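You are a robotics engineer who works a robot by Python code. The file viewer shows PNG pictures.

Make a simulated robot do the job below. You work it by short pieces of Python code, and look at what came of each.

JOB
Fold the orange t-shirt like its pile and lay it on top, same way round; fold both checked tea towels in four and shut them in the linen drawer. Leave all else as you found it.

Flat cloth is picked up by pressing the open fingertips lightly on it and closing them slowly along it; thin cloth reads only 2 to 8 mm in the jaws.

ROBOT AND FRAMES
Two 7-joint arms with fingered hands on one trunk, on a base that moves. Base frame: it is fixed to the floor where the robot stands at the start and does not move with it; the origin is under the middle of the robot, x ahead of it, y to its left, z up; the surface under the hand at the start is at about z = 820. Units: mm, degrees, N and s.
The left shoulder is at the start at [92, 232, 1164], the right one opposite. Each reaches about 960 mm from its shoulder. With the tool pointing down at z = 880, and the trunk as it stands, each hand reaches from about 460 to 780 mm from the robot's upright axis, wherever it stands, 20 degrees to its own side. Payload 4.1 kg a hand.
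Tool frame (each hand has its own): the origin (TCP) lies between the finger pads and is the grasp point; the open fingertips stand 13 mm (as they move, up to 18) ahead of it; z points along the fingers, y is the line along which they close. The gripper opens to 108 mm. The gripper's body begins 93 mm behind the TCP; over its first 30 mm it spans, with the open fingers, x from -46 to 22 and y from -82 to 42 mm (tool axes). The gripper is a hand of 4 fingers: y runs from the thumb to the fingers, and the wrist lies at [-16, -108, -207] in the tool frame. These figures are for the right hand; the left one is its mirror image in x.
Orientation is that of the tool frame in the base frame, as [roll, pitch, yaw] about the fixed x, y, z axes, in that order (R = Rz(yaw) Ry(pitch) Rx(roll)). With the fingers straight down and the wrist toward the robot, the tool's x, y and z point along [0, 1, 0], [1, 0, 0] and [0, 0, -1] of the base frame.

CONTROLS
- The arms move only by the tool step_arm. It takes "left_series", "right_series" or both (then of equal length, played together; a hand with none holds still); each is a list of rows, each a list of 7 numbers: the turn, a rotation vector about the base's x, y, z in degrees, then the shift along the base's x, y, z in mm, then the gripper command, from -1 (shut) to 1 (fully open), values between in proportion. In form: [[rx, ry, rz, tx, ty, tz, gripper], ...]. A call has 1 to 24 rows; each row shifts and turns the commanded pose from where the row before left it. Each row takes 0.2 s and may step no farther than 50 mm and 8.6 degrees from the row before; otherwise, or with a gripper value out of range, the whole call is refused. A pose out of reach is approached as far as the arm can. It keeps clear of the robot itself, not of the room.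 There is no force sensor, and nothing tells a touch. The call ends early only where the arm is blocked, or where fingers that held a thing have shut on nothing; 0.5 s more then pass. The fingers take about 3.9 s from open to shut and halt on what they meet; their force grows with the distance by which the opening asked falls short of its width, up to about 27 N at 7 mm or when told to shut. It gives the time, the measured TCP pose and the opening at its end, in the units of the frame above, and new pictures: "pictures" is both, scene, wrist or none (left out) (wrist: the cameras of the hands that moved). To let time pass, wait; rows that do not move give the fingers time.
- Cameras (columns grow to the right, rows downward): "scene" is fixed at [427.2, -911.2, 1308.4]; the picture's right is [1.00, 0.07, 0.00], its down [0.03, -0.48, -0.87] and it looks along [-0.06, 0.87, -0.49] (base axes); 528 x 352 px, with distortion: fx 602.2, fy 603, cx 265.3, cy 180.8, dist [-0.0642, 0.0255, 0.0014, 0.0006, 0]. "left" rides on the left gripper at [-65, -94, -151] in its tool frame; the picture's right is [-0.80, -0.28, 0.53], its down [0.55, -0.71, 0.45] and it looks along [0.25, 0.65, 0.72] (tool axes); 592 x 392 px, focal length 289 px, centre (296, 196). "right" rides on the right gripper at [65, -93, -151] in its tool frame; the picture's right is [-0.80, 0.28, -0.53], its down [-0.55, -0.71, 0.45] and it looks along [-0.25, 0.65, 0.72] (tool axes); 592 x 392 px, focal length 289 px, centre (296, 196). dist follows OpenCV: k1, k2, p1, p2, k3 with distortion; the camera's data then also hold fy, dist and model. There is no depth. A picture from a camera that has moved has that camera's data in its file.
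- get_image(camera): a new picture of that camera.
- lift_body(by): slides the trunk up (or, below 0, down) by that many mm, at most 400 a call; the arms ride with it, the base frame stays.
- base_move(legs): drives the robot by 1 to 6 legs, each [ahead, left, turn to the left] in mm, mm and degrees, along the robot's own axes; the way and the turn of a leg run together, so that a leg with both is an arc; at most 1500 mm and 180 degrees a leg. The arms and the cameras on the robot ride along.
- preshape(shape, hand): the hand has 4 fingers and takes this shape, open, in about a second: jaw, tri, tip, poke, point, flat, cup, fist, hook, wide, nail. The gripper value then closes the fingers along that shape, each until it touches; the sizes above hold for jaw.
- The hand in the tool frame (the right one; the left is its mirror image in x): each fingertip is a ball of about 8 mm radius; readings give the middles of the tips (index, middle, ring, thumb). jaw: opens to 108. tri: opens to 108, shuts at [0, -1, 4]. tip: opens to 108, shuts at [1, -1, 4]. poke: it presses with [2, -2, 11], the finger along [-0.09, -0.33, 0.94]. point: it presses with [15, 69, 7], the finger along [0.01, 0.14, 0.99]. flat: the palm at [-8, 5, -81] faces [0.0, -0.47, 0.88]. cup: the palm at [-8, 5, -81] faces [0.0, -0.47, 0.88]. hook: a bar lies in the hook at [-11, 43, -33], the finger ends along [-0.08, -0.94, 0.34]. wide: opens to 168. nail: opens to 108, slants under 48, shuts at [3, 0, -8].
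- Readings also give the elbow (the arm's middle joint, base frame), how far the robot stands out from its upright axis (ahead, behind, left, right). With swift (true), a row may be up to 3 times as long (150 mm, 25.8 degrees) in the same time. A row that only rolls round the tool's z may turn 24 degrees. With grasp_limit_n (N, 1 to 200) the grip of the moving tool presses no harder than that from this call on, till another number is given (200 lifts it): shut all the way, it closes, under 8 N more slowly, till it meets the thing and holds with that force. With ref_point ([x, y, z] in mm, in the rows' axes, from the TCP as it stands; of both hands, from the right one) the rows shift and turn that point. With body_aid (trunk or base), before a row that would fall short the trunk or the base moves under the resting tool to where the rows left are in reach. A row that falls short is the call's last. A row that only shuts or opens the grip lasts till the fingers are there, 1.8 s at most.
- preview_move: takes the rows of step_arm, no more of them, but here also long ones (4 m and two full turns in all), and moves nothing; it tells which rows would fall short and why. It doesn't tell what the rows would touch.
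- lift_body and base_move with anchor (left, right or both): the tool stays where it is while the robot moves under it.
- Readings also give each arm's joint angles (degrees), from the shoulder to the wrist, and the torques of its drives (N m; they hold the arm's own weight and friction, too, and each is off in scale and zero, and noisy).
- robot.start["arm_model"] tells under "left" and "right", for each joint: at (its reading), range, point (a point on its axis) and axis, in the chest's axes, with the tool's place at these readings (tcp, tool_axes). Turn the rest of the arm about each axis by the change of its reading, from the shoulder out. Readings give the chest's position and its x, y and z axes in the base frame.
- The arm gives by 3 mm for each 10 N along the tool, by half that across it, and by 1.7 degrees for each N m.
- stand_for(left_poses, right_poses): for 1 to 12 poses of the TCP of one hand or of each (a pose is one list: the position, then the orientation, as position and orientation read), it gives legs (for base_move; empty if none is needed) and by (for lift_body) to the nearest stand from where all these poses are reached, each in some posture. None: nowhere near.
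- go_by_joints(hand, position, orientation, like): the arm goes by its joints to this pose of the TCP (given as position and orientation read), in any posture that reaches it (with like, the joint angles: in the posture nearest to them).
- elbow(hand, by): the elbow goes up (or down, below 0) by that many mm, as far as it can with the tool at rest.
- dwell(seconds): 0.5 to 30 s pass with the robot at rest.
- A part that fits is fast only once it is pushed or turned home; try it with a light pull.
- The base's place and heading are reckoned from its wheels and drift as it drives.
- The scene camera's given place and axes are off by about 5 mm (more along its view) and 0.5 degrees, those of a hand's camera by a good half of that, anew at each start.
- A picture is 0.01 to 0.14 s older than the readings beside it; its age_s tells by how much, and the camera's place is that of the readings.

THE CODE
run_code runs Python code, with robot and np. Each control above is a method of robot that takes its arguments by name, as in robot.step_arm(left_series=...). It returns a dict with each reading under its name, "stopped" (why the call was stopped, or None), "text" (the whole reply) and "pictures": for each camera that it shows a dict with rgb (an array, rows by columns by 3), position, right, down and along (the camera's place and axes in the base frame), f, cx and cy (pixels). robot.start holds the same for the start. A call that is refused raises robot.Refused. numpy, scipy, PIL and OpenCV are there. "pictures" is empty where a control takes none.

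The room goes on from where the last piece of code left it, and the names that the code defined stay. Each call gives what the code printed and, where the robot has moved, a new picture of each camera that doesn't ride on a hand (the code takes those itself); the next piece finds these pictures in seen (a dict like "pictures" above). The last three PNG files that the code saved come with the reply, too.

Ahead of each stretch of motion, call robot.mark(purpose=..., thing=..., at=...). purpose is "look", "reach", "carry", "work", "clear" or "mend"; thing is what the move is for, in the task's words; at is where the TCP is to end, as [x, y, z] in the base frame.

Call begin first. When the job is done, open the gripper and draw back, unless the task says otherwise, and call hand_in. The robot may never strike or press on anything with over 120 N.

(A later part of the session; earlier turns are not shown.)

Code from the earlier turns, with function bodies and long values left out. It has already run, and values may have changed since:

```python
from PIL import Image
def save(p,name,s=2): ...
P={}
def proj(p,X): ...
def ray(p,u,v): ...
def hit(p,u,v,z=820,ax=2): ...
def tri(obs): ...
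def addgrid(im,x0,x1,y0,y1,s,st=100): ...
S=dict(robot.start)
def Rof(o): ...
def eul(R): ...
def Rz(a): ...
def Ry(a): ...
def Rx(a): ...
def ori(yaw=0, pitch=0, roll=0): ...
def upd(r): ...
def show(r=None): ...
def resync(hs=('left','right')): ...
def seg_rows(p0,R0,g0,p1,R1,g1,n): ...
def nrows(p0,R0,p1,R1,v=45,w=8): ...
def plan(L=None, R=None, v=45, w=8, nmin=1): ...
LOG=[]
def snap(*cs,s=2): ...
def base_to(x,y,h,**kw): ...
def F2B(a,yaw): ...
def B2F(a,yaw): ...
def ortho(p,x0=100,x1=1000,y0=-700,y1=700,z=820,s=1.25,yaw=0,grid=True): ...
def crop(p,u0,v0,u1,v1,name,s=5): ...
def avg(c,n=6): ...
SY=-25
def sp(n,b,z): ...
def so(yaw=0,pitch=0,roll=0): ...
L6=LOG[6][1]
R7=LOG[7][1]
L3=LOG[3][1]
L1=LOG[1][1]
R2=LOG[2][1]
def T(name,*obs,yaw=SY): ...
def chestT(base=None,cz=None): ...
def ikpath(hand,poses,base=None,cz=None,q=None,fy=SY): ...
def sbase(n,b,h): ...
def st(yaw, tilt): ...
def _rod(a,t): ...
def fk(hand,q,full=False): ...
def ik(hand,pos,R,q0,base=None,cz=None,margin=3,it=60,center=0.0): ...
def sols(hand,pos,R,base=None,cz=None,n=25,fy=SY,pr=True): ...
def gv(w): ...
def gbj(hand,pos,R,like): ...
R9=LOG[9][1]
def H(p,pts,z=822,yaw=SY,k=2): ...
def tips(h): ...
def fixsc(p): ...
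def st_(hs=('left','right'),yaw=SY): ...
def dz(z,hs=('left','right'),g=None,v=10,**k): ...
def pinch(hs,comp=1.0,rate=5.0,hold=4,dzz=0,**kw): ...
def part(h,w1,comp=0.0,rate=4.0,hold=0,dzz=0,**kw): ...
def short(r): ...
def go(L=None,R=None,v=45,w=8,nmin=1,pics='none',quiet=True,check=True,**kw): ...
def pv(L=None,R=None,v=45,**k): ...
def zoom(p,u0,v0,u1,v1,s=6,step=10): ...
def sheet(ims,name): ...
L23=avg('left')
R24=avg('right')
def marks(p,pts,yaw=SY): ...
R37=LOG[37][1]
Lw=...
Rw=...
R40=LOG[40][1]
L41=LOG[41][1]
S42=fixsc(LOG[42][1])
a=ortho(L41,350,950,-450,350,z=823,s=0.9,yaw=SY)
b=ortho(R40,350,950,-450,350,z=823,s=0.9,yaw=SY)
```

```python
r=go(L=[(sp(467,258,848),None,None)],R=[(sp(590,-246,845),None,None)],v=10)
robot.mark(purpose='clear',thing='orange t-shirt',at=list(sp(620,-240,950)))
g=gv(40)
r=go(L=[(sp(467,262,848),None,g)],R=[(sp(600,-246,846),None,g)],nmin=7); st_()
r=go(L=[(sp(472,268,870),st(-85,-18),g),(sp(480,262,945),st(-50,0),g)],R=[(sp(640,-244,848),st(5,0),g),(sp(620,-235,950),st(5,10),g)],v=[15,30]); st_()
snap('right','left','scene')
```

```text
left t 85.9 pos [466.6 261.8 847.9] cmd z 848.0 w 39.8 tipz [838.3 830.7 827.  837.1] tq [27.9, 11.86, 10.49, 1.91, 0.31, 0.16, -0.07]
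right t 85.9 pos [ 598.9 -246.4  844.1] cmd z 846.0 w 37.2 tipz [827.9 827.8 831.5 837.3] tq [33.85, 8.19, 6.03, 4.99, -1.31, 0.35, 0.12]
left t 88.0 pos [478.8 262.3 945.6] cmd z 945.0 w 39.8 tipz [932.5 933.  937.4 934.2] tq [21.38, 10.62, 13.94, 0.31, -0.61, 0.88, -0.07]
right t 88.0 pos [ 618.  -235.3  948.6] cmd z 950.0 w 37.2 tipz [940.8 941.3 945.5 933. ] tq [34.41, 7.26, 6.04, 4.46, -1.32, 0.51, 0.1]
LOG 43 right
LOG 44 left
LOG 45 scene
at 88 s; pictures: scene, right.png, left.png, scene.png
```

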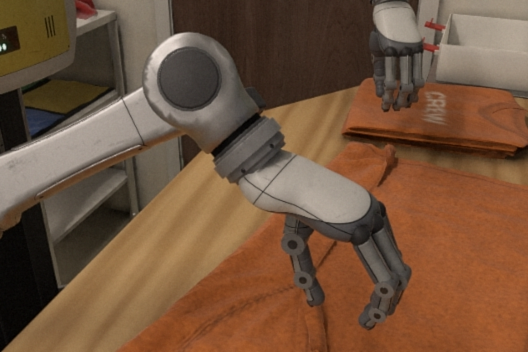

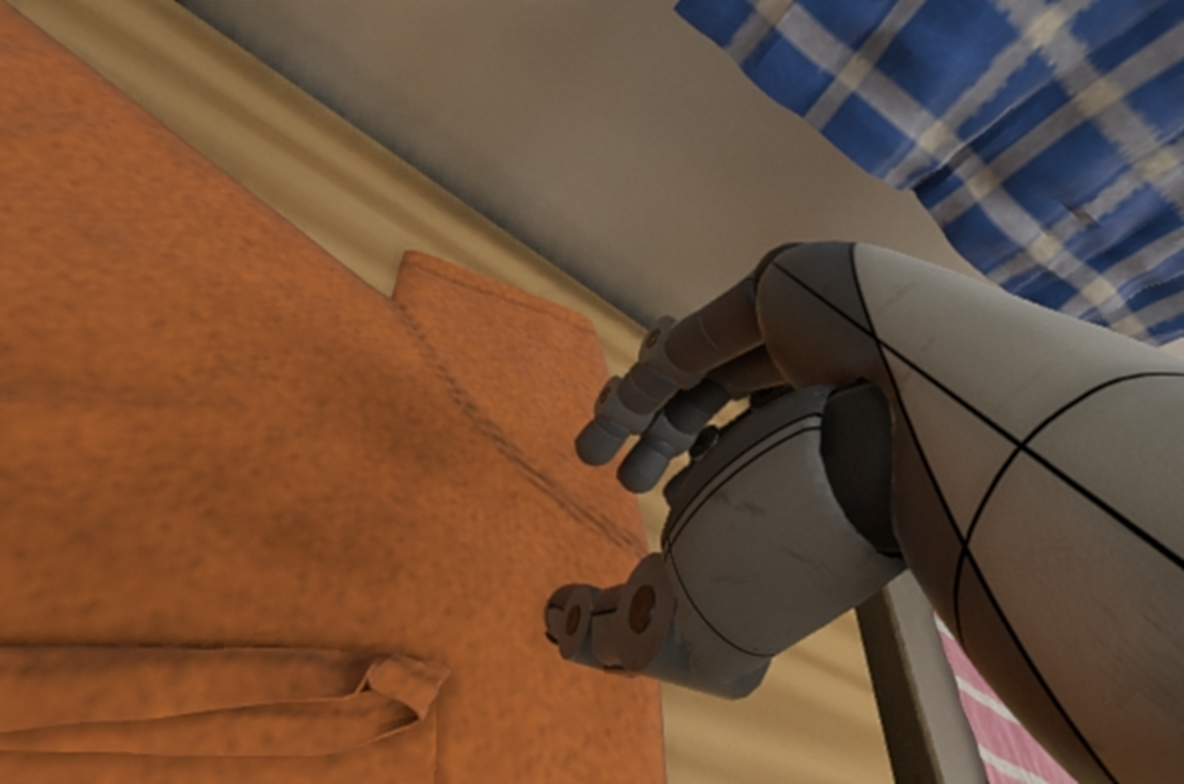

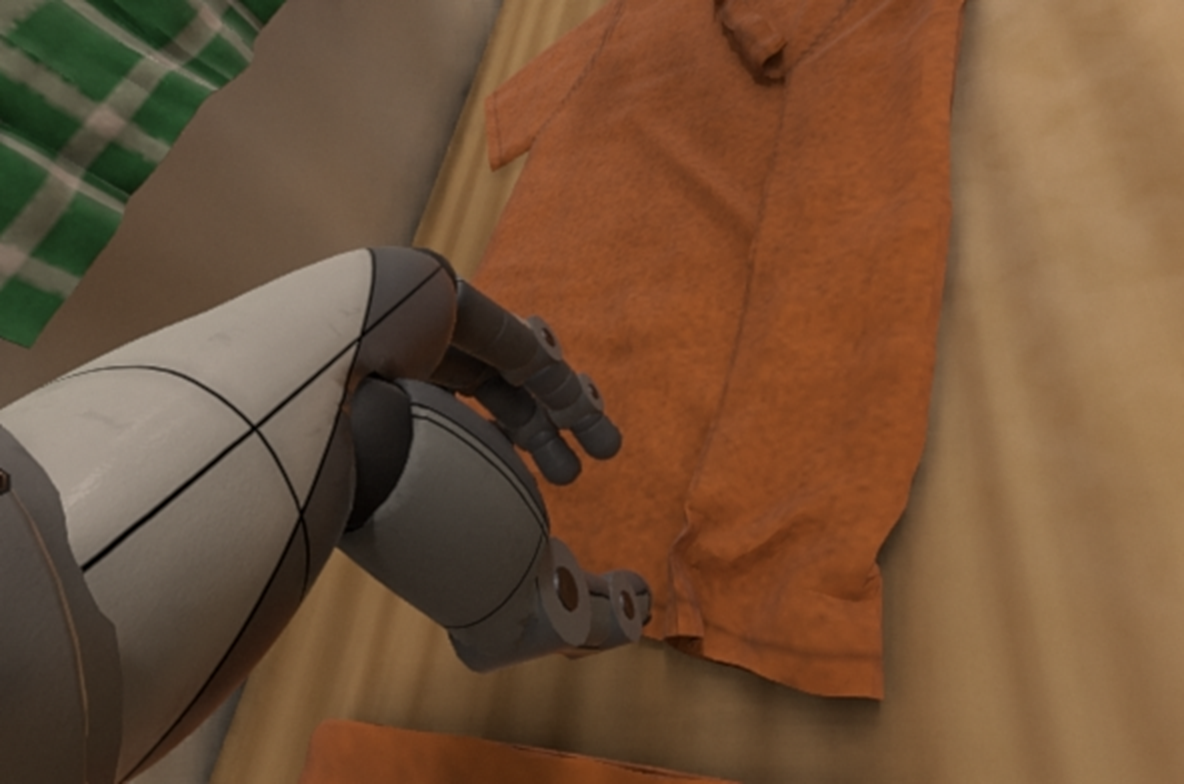

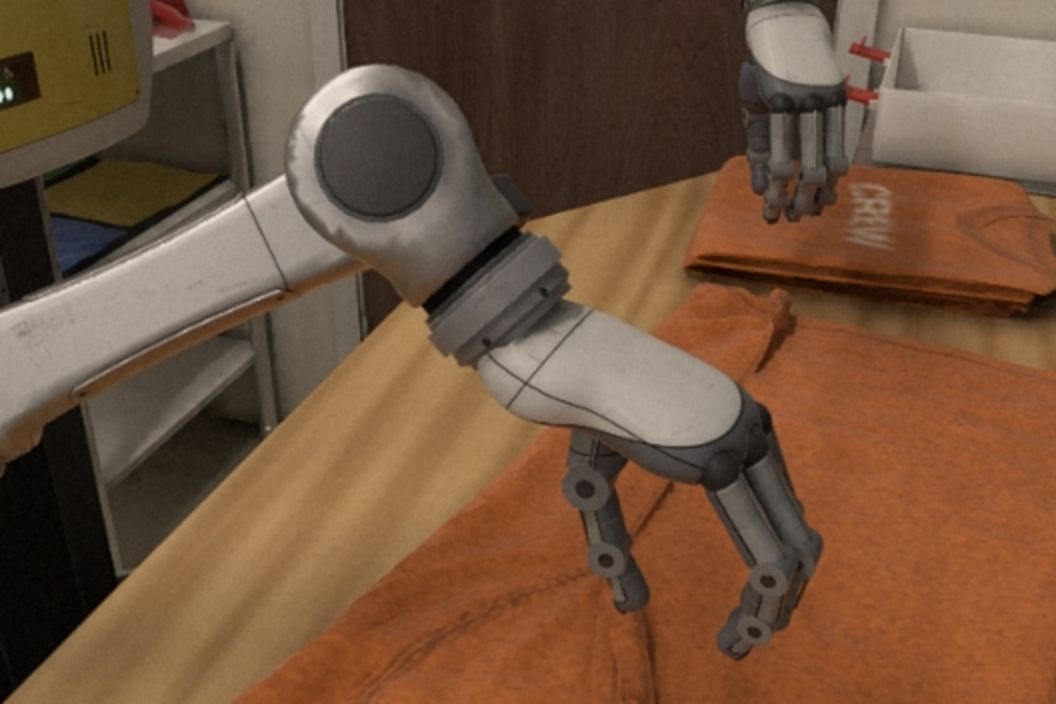

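```python
R43=LOG[43][1];L44=LOG[44][1]
H(R43,[(393,298),(406,251),(592,320),(640,550),(178,0),(420,160),(640,322)],z=821)
T('tip',(R43,592,320,2),(R40,757,103,2),(L44,485,99,2))
T('blue bottom left',(R43,676,10,2),(LOG[32][1],665,20,2),(R2,665,150,2),yaw=-15)
T('green bottom right',(R24,1036,296,2),(L3,318,63,2),(L23,176,147,2),yaw=-15)
T('green bottom left',(L44,29,347,2),(L3,41,344,2),(L1,314,245,2),yaw=-15)
T('blue bottom right',(R7,842,118,2),(LOG[32][1],934,222,2),yaw=-15)
for bn,bb in((0,30),(20,60)):
    bs=sbase(bn,bb,-25); print(bn,bb)
    ikpath('right',[(sp(881,-228,900),st(0,0)),(sp(881,-228,834),st(0,0)),(sp(660,-228,1000),st(20,0)),(sp(470,-228,850),st(45,0)),(sp(470,-228,850),st(60,10))],bs)
    ikpath('left',[(sp(761,255,900),st(-85,0)),(sp(761,255,834),st(-85,0)),(sp(575,230,850),st(-85,25))],bs)
```

```text
[(784, -115), (831, -96), (918, -236), (737, -336), (894, 134), (939, -44), (970, -277)]
tip [ 730.8 -597.4  823.1] frame [ 914.8 -232.5  823.1] [array([-1.1, -1.1]), array([-1.1,  3.9]), array([-1.4, -1.2])]
blue bottom left [ 652.4 -473.7 1044.9] frame [ 752.8 -288.7 1044.9] [array([1. , 0.2]), array([-0.5, -0. ]), array([-0. , -0.2])]
green bottom right [ 673.9 -365.4 1046.9] frame [ 745.5 -178.5 1046.9] [array([-6.6,  1.4]), array([-0.4, -2.3]), array([-3.4, -1.2])]
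green bottom left [ 757.3  -64.8 1055.2] frame [ 748.3  133.4 1055.2] [array([-0.5, -0.1]), array([-0. ,  0.1]), array([0.3, 0.1])]
blue bottom right [ 582.2 -791.1 1059.3] frame [ 767.1 -613.5 1059.3] [array([ 0.1, -0.2]), array([-0.1,  0.1])]
0 30
right [ 881. -228.  900.] q [ 65.  31. -38.  57.  41. -68.  29.] err 0.1 0.0 elb [ 444. -313. 1040.]
right [ 881. -228.  834.] q [ 61.  28. -39.  52.  39. -62.  29.] err 0.1 0.0 elb [ 437. -303. 1012.]
right [ 660. -228. 1000.] q [ 47.  51. -22. 116.  57. -91.  32.] err 0.0 0.0 elb [ 345. -462. 1015.]
right [ 470. -228.  850.] q [  10.   28.    1.  141.   53. -105.   -4.] err 0.2 0.0 elb [ 175. -388.  814.]
right [ 470. -228.  850.] q [  10.   16.   11.  141.   54. -112.  -30.] err 2.2 0.3 elb [ 178. -315.  784.]
left [761. 255. 900.] q [ 74.  46. -61.  61. 114. -74. -61.] err 0.0 0.0 elb [ 434.  442. 1125.]
left [761. 255. 834.] q [ 70.  43. -61.  57. 113. -71. -65.] err 0.2 0.0 elb [ 434.  432. 1091.]
left [575. 230. 850.] q [ 52.  75. -70. 129.  61. -32. -19.] err 0.0 0.0 elb [ 280.  599. 1110.]
20 60
right [ 881. -228.  900.] q [ 61.  35. -36.  64.  41. -70.  29.] err 0.0 0.0 elb [ 448. -317. 1028.]
right [ 881. -228.  834.] q [ 57.  32. -38.  60.  39. -64.  29.] err 0.1 0.0 elb [ 440. -309. 1000.]
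right [ 660. -228. 1000.] q [ 43.  56. -20. 119.  61. -90.  31.] err 0.0 0.0 elb [ 338. -459. 1020.]
right [ 470. -228.  850.] q [   9.   23.   10.  141.   55. -112.  -11.] err 5.6 0.9 elb [ 186. -331.  798.]
right [ 470. -228.  850.] q [   8.   19.   16.  141.   61. -112.  -31.] err 7.3 1.2 elb [ 179. -308.  787.]
left [761. 255. 900.] q [ 73.  48. -62.  70. 113. -70. -54.] err 0.1 0.0 elb [ 446.  485. 1123.]
left [761. 255. 834.] q [ 69.  45. -63.  67. 111. -66. -58.] err 0.1 0.0 elb [ 446.  477. 1089.]
left [575. 230. 850.] q [ 52.  72. -70. 133.  52. -36. -10.] err 0.0 0.0 elb [ 309.  622. 1096.]
at 88 s; pictures: none, as the robot has not moved
```

```python
T('white bottom right',(L6,830,40,2),(R9,1055,70,2),(L1,143,303,2),yaw=-15)
robot.mark(purpose='reach',thing='orange t-shirt',at=list(sp(878,-230,834)))
r=base_to(*sbase(-35,30,-25),anchor='both')
g=gv(42)
r=go(L=[(sp(720,272,875),st(0,0),g)],R=[(sp(760,-230,875),st(0,0),g),],v=30); st_(); show()
snap('right','left')
```

```text
white bottom right [ 779.5   15.1 1079.3] frame [ 749.   216.3 1079.3] [array([ 1.2, -4.1]), array([-4.7,  2.2]), array([-6., -2.])]
leg [156.4  31.5   0.1]
t 92.2 stopped: None base [-12.1, 41.9, -25.0] chest z 1140.8
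  left [549.9, 32.6, 946.0] [-180.0, 0.3, 14.8] w 39.8 q [62.1, 86.2, -64.8, 138.5, 75.9, -45.5, 23.0] elb [450.0, 474.0, 1193.0]
  right [465.7, -477.7, 949.0] [170.1, 1.2, 70.0] w 37.2 q [35.9, 50.0, -26.3, 123.7, 33.2, -86.3, 46.6] elb [46.0, -535.0, 964.0]
left t 94.5 pos [720.4 272.1 874.1] cmd z 875.0 w 41.4 tipz [860.7 861.2 866.2 862.8] tq [24.28, 12.3, 13.79, 1.75, -1.16, 0.45, -0.04]
right t 94.5 pos [ 761.1 -230.   874.7] cmd z 875.0 w 39.8 tipz [861.8 862.7 867.6 863.3] tq [32.82, 8.39, 6.17, 5.23, -1.43, 0.41, 0.11]
t 94.5 stopped: None base [-12.2, 41.9, -25.0] chest z 1140.8
  left [767.9, -57.8, 874.1] [-179.8, 0.0, 65.1] w 41.4 q [63.6, 55.4, -67.7, 98.9, 46.8, -64.8, 64.9] elb [532.0, 317.0, 1091.0]
  right [592.6, -530.1, 874.7] [180.0, 0.1, 65.2] w 39.8 q [50.1, 38.0, -34.3, 86.0, 35.7, -77.8, 38.8] elb [158.0, -494.0, 980.0]
LOG 46 right
LOG 47 left
at 94 s; pictures: scene, right.png, left.png
```

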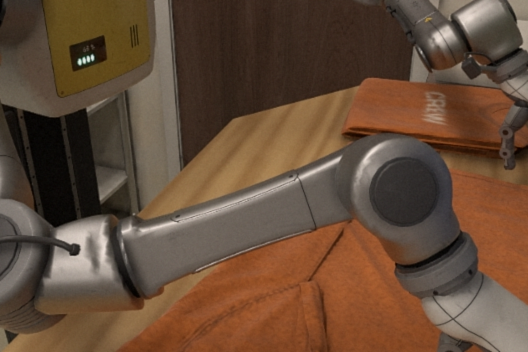

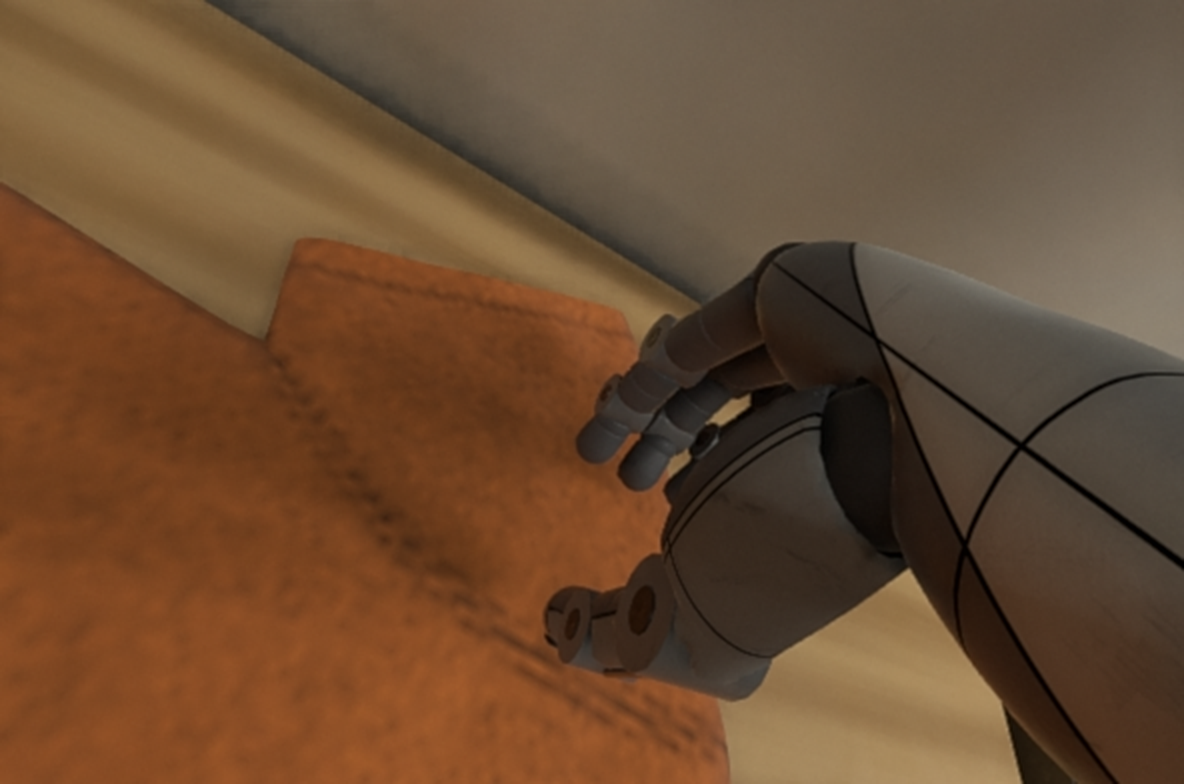

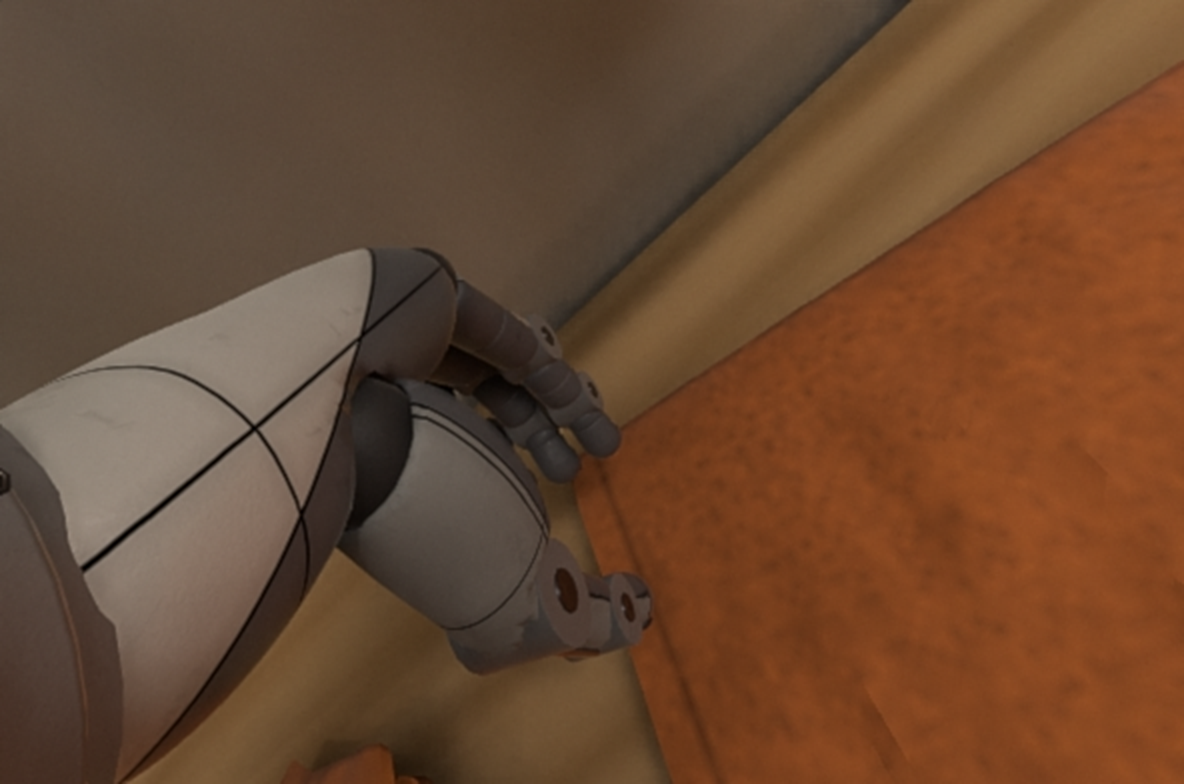

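```python
R46=LOG[46][1];L47=LOG[47][1]
def tipc(h): return np.array(S[h+'_position'])+Rof(S[h+'_orientation']).apply(np.array(S[h+'_fingertips']))
print(proj(R46,tipc('right'))*2+.5); print(proj(L47,tipc('left'))*2+.5)
H(R46,[(267,340),(298,239),(624,313),(0,183),(722,715),(450,160),(700,303)],z=821.5)
H(L47,[(625,425),(900,245),(1180,63),(578,495),(630,650),(668,780),(570,322),(800,105)],z=822)
sheet([zoom(R46,275,200,345,260,8),zoom(L47,255,200,325,260,8)],'a.png')
```

```text
[[583.02628743 431.81051637]
 [627.32074436 459.79224253]
 [674.92905375 481.80957714]
 [559.80584089 598.37316384]]
[[603.41809339 435.95886386]
 [560.29868539 462.43733878]
 [516.45258347 481.61412741]
 [629.63523477 601.42828722]]
[(783, -112), (829, -93), (915, -234), (781, -22), (744, -341), (930, -112), (969, -280)]
[(783, 269), (783, 135), (782, 30), (765, 302), (695, 301), (653, 303), (863, 274), (893, 115)]
at 94 s; pictures: a.png
```

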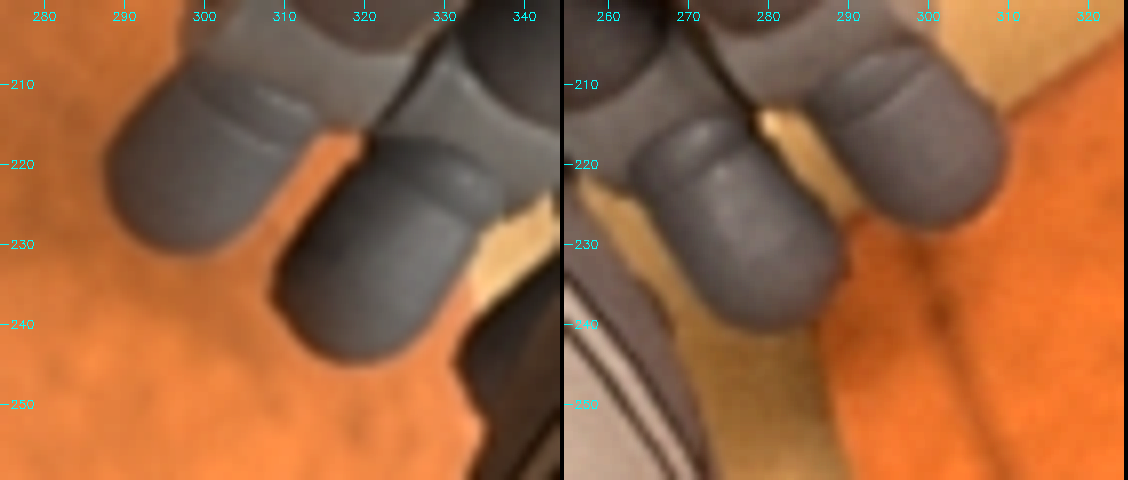

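```python
def fix(p,c):
    if p.get('fixed'): return p
    p=dict(p); p['fixed']=True
    if c=='right': p['position']=p['position']-3.2*p['right']-2.5*p['down']; p['cx']+=1.5; p['cy']+=1.2
    elif c=='left': p['position']=p['position']+0.9*p['right']; p['cx']-=0.4
    else: p['cx']=265.3+7.3; p['cy']=180.8-2.3
    return p
LOG[:]=[(c,fix(p,c)) for c,p in LOG]
def snap(*cs,s=2,n=1):
    out=[]
    for c in cs:
        p=fix(avg(c,n),c); P[c]=p; LOG.append((c,p)); save(p,c+'.png',s); print('LOG',len(LOG)-1,c); out.append(p)
    return out
r=go(L=[(sp(748,280,850),None,None),(sp(748,280,838),None,None),(sp(748,280,833.5),None,None)],R=[(sp(873,-228,850),None,None),(sp(874,-228,838),None,None),(sp(874,-228,833.5),None,None)],v=[30,8,3]); st_(); show()
a,b=snap('left','right'); sheet([zoom(a,230,170,390,330,4),zoom(b,220,170,380,330,4)],'a.png')
```

```text
left t 97.2 pos [748.5 280.9 834. ] cmd z 833.5 w 42.0 tipz [822.2 822.5 826.3 822.5] tq [23.8, 10.86, 12.21, 1.85, -0.79, 0.4, -0.02]
right t 97.2 pos [ 874.9 -228.4  833.6] cmd z 833.5 w 43.8 tipz [821.5 821.7 826.7 823. ] tq [37.91, 7.86, 3.06, 4.54, -1.06, 0.35, 0.16]
t 97.2 stopped: None base [-12.2, 41.9, -25.0] chest z 1140.8
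  left [797.1, -61.8, 834.0] [179.9, 0.0, 65.1] w 42.0 q [61.9, 51.2, -68.6, 89.8, 45.2, -59.5, 61.5] elb [532.0, 297.0, 1068.0]
  right [696.4, -576.7, 833.6] [179.8, 0.2, 65.2] w 43.8 q [66.7, 24.4, -39.5, 38.9, 41.6, -56.3, 22.5] elb [268.0, -419.0, 1039.0]
LOG 48 left
LOG 49 right
at 97 s; pictures: scene, left.png, right.png, a.png
```

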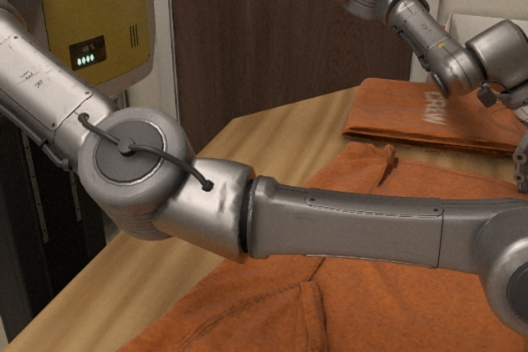

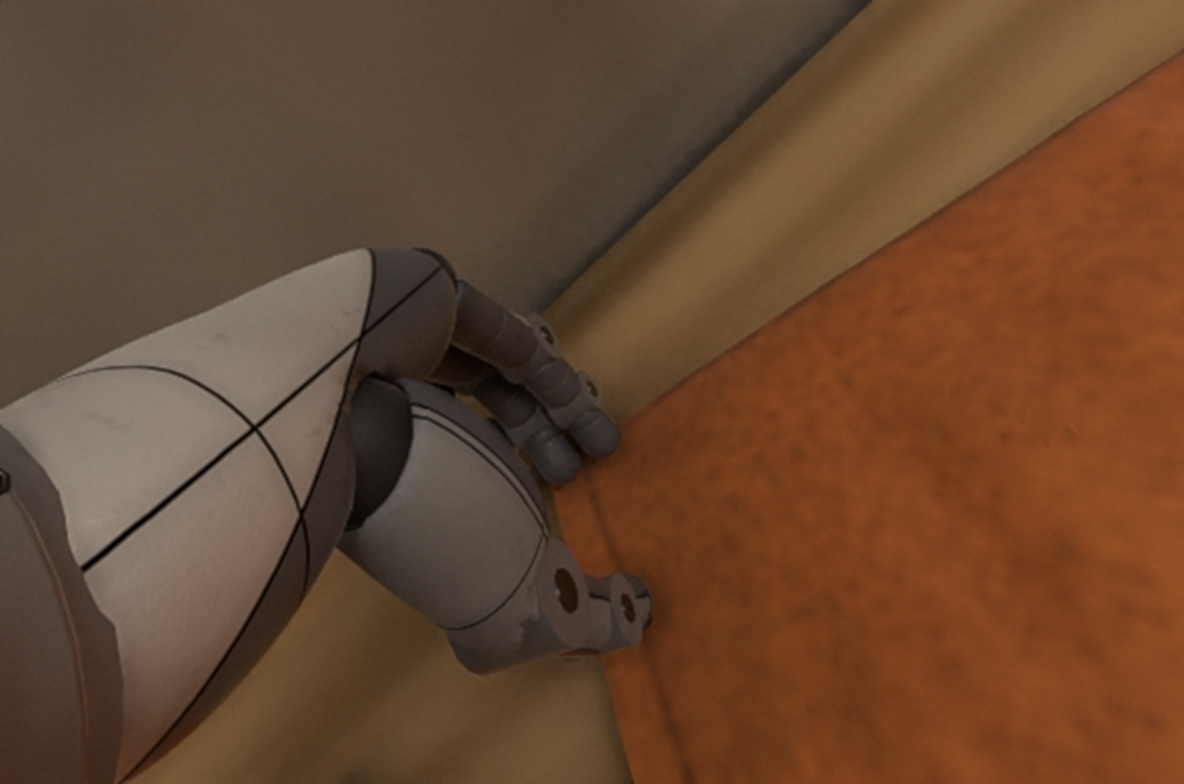

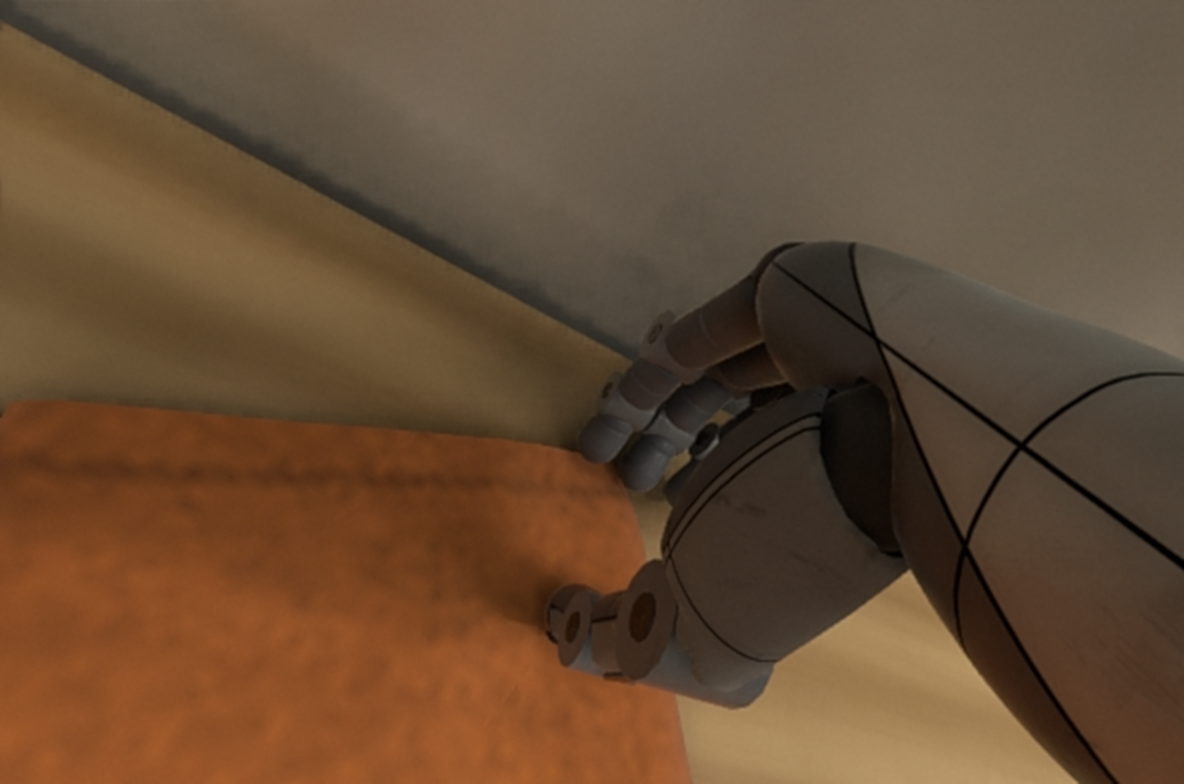

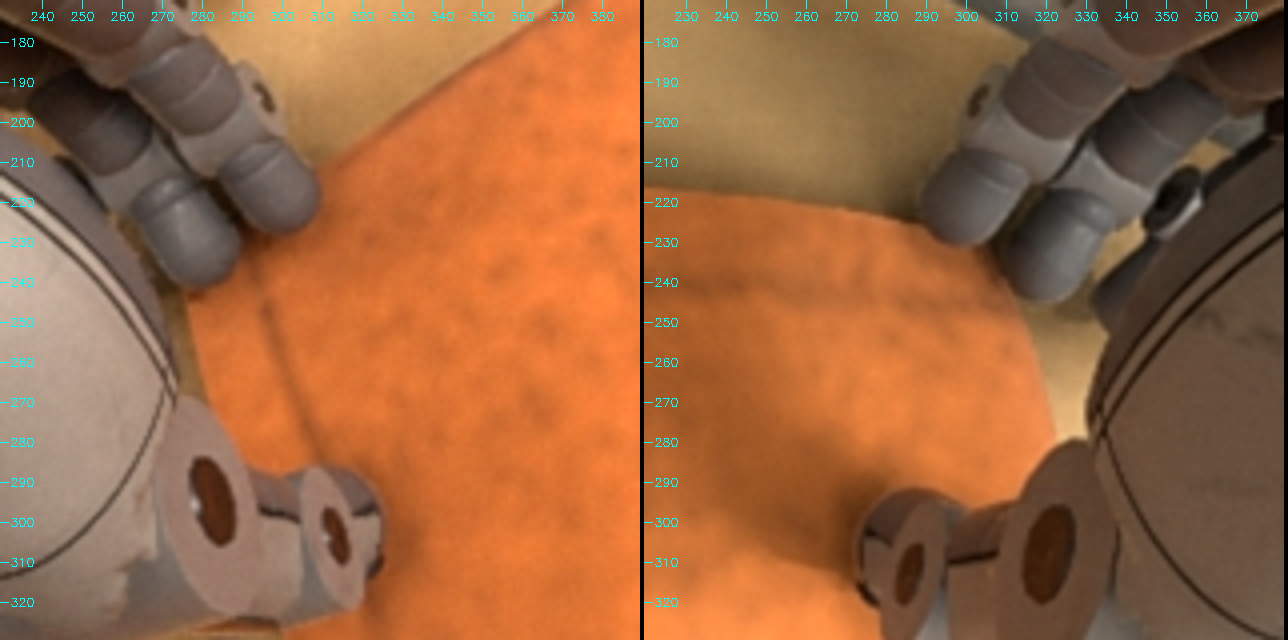

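```python
r=go(R=[(sp(870,-228,832.8),None,None)])
pinch(['left','right'],comp=-0.6,rate=3.5,hold=3,grasp_limit_n=12); st_(); print(S['left_fingertips'],S['right_fingertips'])
a,b=snap('left','right'); sheet([zoom(a,230,170,390,330,4),zoom(b,220,170,380,330,4)],'a.png')
```

```text
left t 104.2 pos [736.4 280.8 833.8] cmd z 833.5 w 8.4 tipz [822.6 822.3 825.8 824.7] tq [24.65, 10.98, 12.94, 2.18, -1.01, 0.44, -0.01]
right t 104.2 pos [ 858.  -228.7  832.9] cmd z 832.8 w 8.8 tipz [821.6 821.7 825.2 823.9] tq [37.6, 7.13, 3.81, 5.42, -1.15, 0.41, 0.14]
[[-9.3, 10.7, 3.2], [10.0, 11.8, 3.5], [27.1, 7.1, 0.0], [-2.7, -5.5, 1.1]] [[8.3, 10.6, 3.3], [-9.8, 12.2, 3.2], [-27.1, 7.9, -0.2], [1.8, -4.8, 1.0]]
LOG 50 left
LOG 51 right
at 104 s; pictures: scene, left.png, right.png, a.png
```

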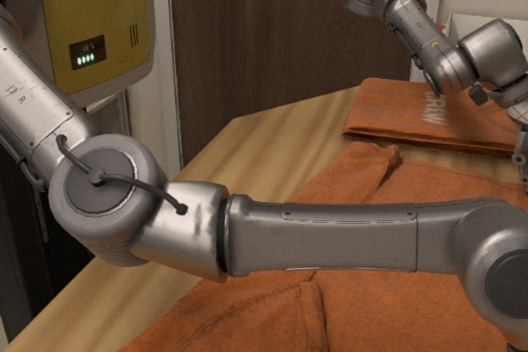

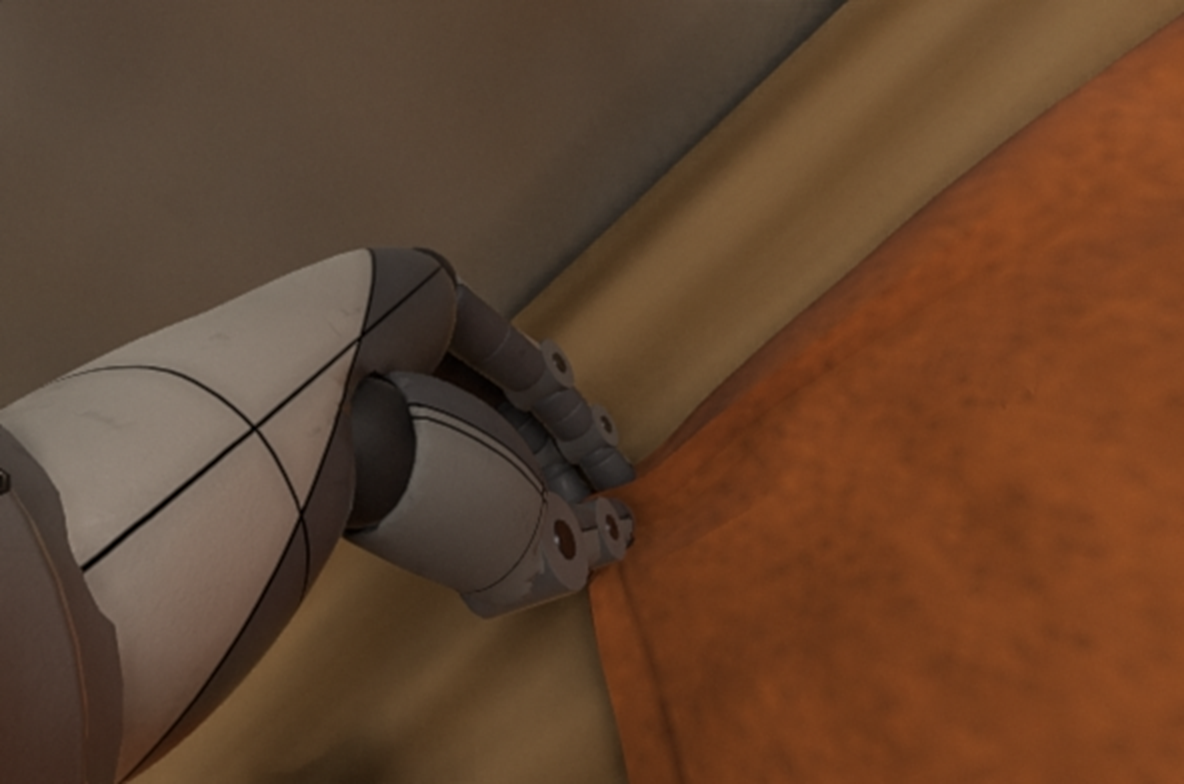

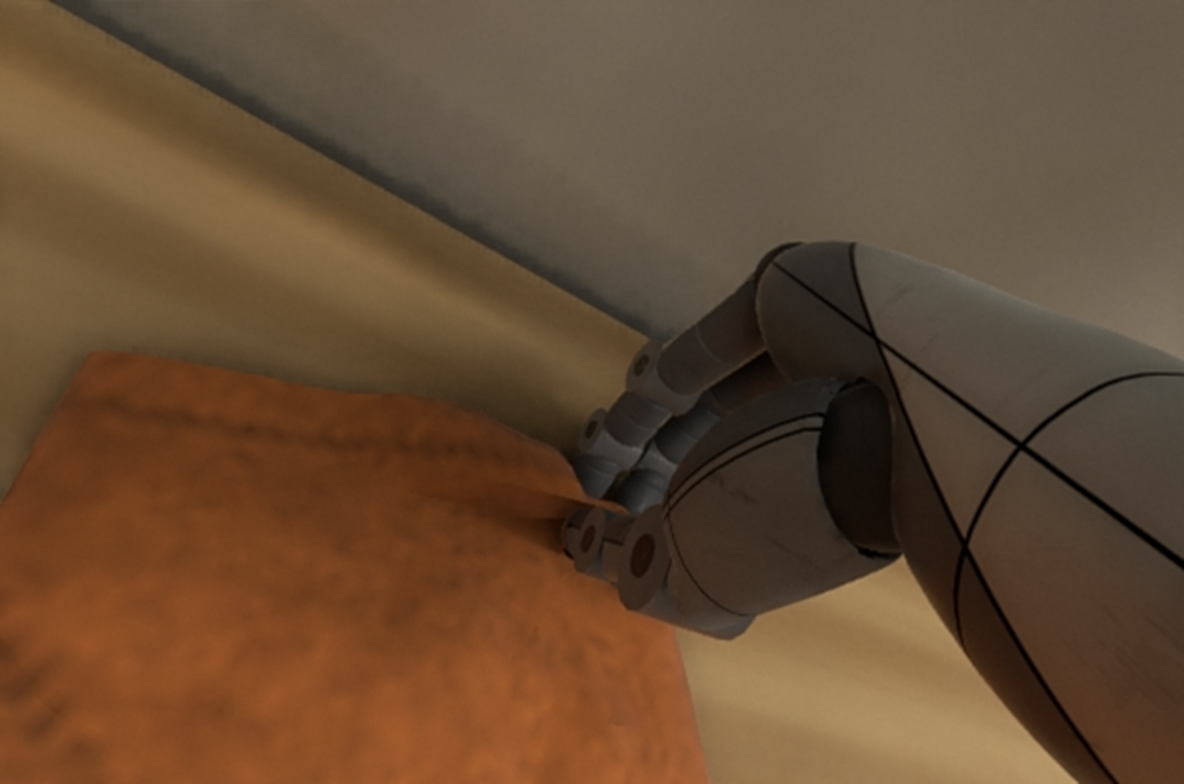

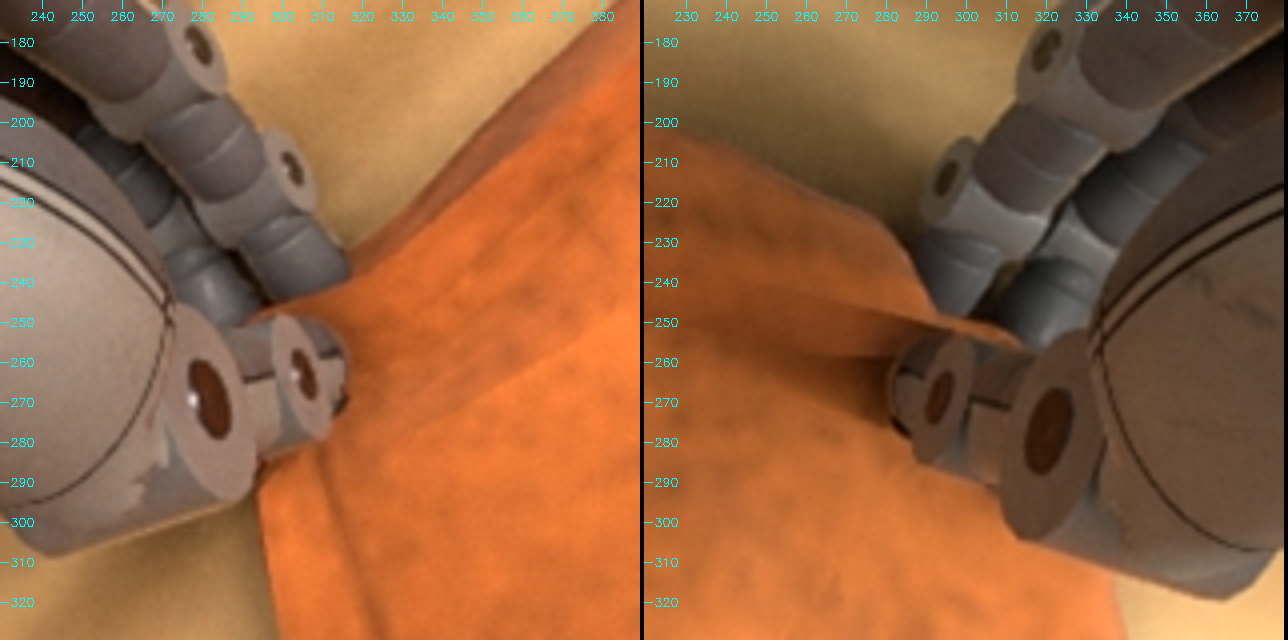

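```python
Lw=[(sp(718,280,856),st(0,5),None),(sp(690,280,875),st(0,15),None),(sp(660,280,868),st(0,25),None),(sp(640,280,852),st(0,35),None)]
Rw=[(sp(795,-228,885),st(0,0),None),(sp(675,-228,970),st(10,0),None),(sp(560,-228,930),st(25,0),None),(sp(495,-228,865),st(35,0),None)]
pv(L=Lw,R=Rw,v=25)
ikpath('right',[w[:2] for w in Rw]);
```

```text
every row is in reach
right [ 795. -228.  885.] q [ 55.  35. -34.  76.  36. -76.  35.] err 0.0 0.0 elb [ 379. -355.  992.]
right [ 675. -228.  970.] q [ 48.  45. -25. 108.  47. -92.  36.] err 0.1 0.0 elb [ 334. -428.  994.]
right [ 560. -228.  930.] q [ 32.  52. -19. 129.  54. -89.  29.] err 0.0 0.0 elb [ 250. -481.  957.]
right [ 495. -228.  865.] q [ 18.  54. -17. 136.  54. -81.  20.] err 0.2 0.0 elb [ 176. -501.  927.]
at 104 s; pictures: scene
```

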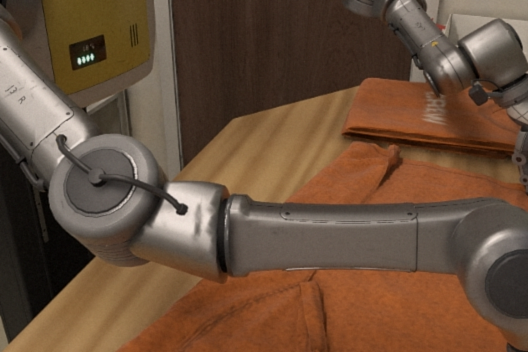

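```python
robot.mark(purpose='work',thing='orange t-shirt',at=list(sp(490,-228,850)))
r=go(L=Lw,R=Rw,v=25); st_(); show()
L52,R53,S54=snap('left','right','scene')
```

```text
left t 109.2 pos [640.4 280.4 852.1] cmd z 852.0 w 8.4 tipz [847.6 848.  848.3 840. ] tq [16.87, 12.84, 11.76, 3.91, -1.02, 0.17, -0.04]
right t 109.2 pos [ 495.4 -228.1  866.1] cmd z 865.0 w 8.8 tipz [854.8 854.9 858.3 857.1] tq [18.0, 10.15, 6.0, 3.86, -1.18, 0.39, 0.17]
t 109.2 stopped: None base [-12.2, 41.9, -25.0] chest z 1140.8
  left [698.9, -16.5, 852.1] [145.0, -0.2, 64.8] w 8.4 q [34.9, 59.6, -62.9, 115.4, -18.8, -59.2, 93.8] elb [452.0, 417.0, 986.0]
  right [352.6, -416.1, 866.1] [-179.9, 0.1, 99.8] w 8.8 q [19.0, 56.6, -20.1, 135.5, 53.9, -77.7, 21.8] elb [-60.0, -537.0, 947.0]
LOG 52 left
LOG 53 right
LOG 54 scene
at 109 s; pictures: scene, left.png, right.png, scene.png
```

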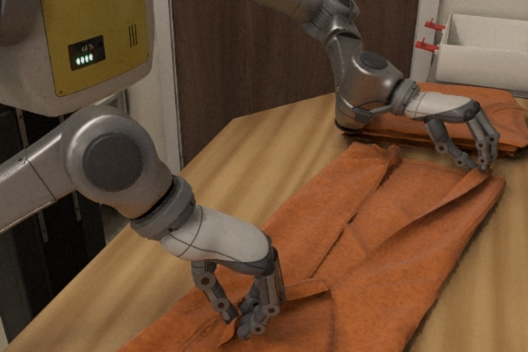

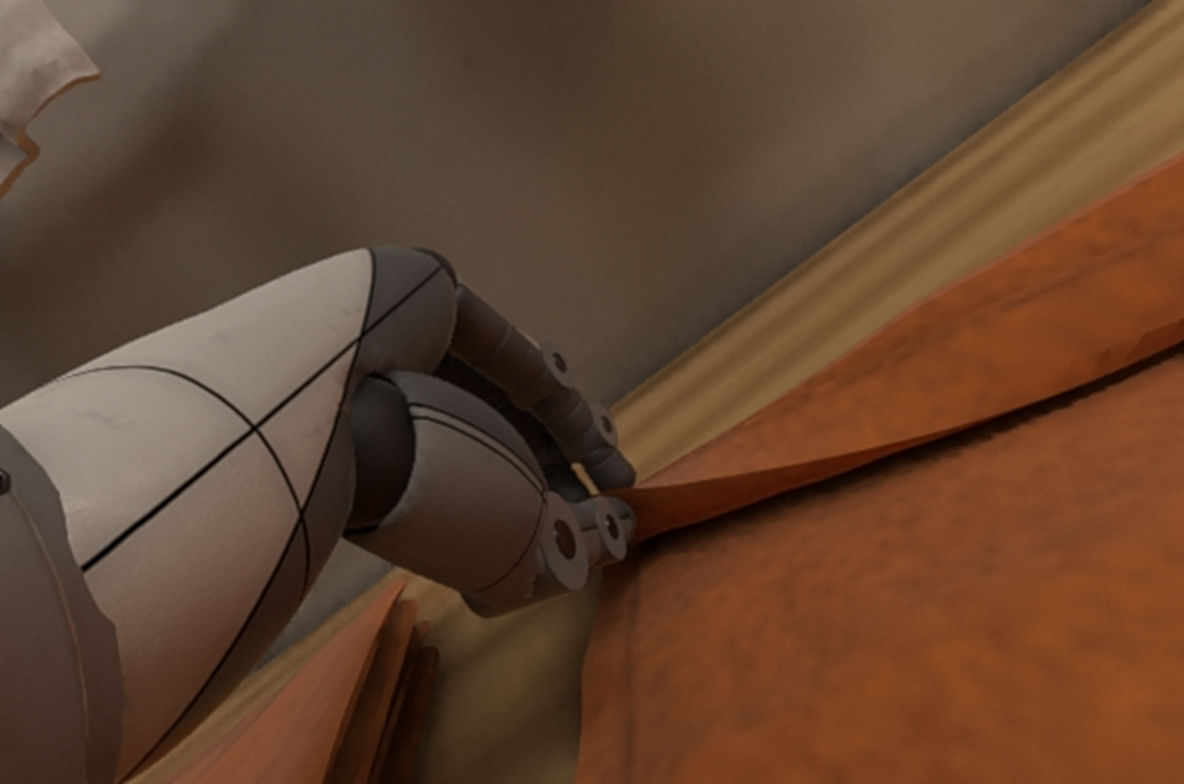

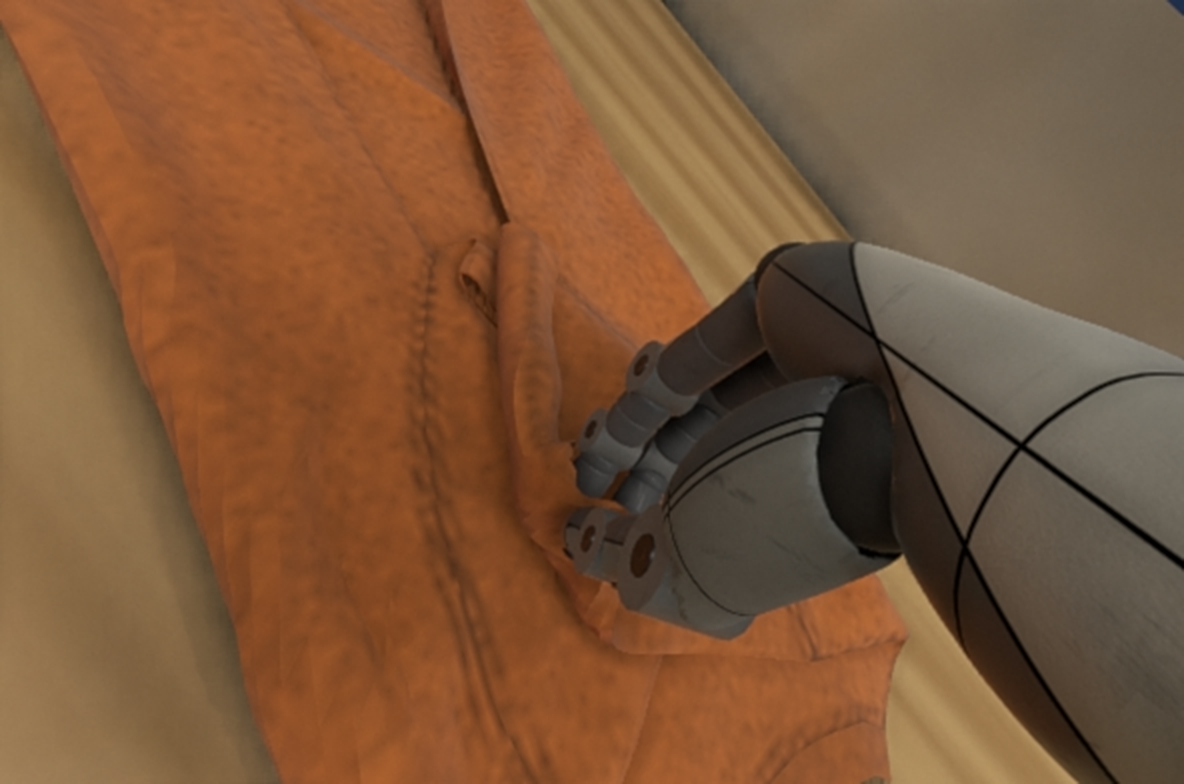

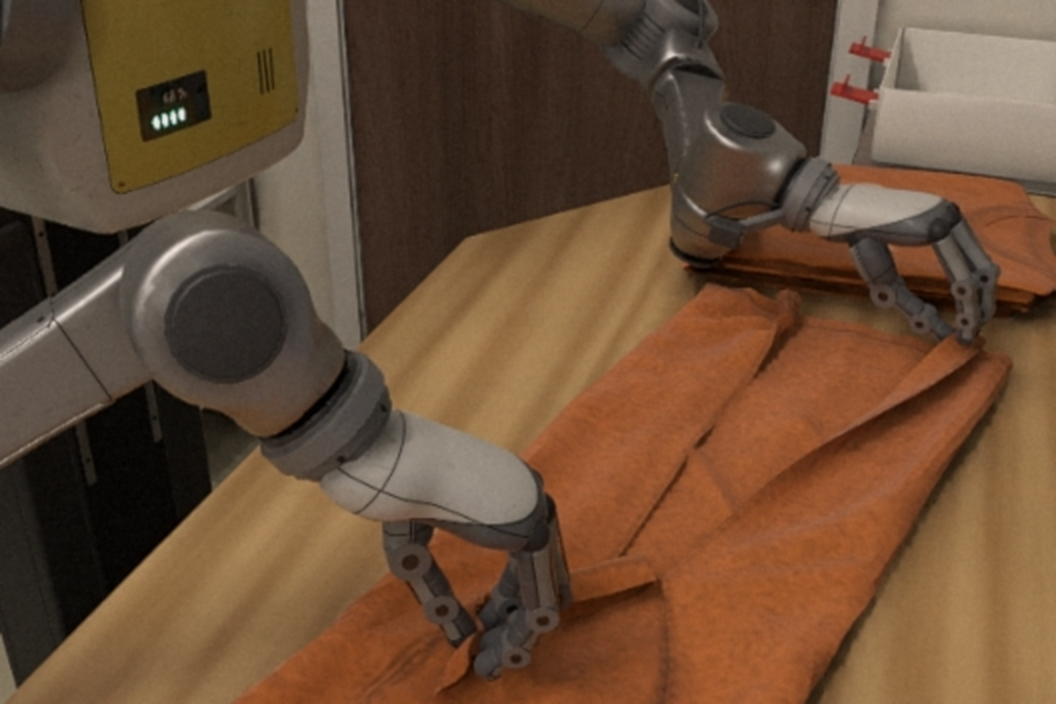

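```python
H(S54,[(1012,358),(995,400),(930,495),(880,590),(810,700)],z=825)
H(S54,[(708,284),(640,345),(545,430),(350,605),(235,700)],z=825)
H(R53,[(525,2),(620,170),(710,303),(878,575),(906,635),(888,720)],z=826)
H(R53,[(0,25),(120,300),(200,530),(282,780)],z=824)
H(L52,[(700,447),(950,285),(1180,155),(600,580),(578,780)],z=827)
```

```text
[(689, 302), (690, 225), (676, 73), (673, -43), (665, -153)]
[(414, 310), (409, 171), (404, 17), (396, -212), (389, -307)]
[(686, 96), (675, -50), (680, -152), (676, -333), (668, -364), (618, -377)]
[(407, 15), (407, -98), (403, -175), (398, -244)]
[(697, 250), (701, 140), (690, 68), (646, 298), (574, 299)]
at 109 s; pictures: none, as the robot has not moved
```

```python
r=go(L=[(sp(638,280,846),st(0,30),None)],R=[(sp(490,-228,849),None,None)],v=10)
robot.mark(purpose='clear',thing='orange t-shirt',at=list(sp(560,250,960)))
g=gv(32)
r=go(L=[(sp(630,280,846),st(0,8),g),(sp(575,278,846),st(0,3),g),(sp(550,240,960),st(-30,0),g)],R=[(sp(486,-228,850),None,g),(sp(452,-240,851),None,g),(sp(470,-260,970),st(60,0),g)],v=[15,15,30],nmin=[6,1,1]); st_()
L55,R56,S57=snap('left','right','scene')
```

```text
left t 113.9 pos [549.8 240.2 960.4] cmd z 960.0 w 31.9 tipz [949.2 947.9 952.7 948.7] tq [17.77, 11.03, 12.31, 0.77, -1.15, 0.62, -0.06]
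right t 113.9 pos [ 470.1 -260.6  971.3] cmd z 970.0 w 31.5 tipz [960.1 958.4 964.  959.5] tq [17.05, 11.29, 6.66, 0.06, -0.92, 0.53, 0.14]
LOG 55 left
LOG 56 right
LOG 57 scene
at 114 s; pictures: scene, left.png, right.png, scene.png
```

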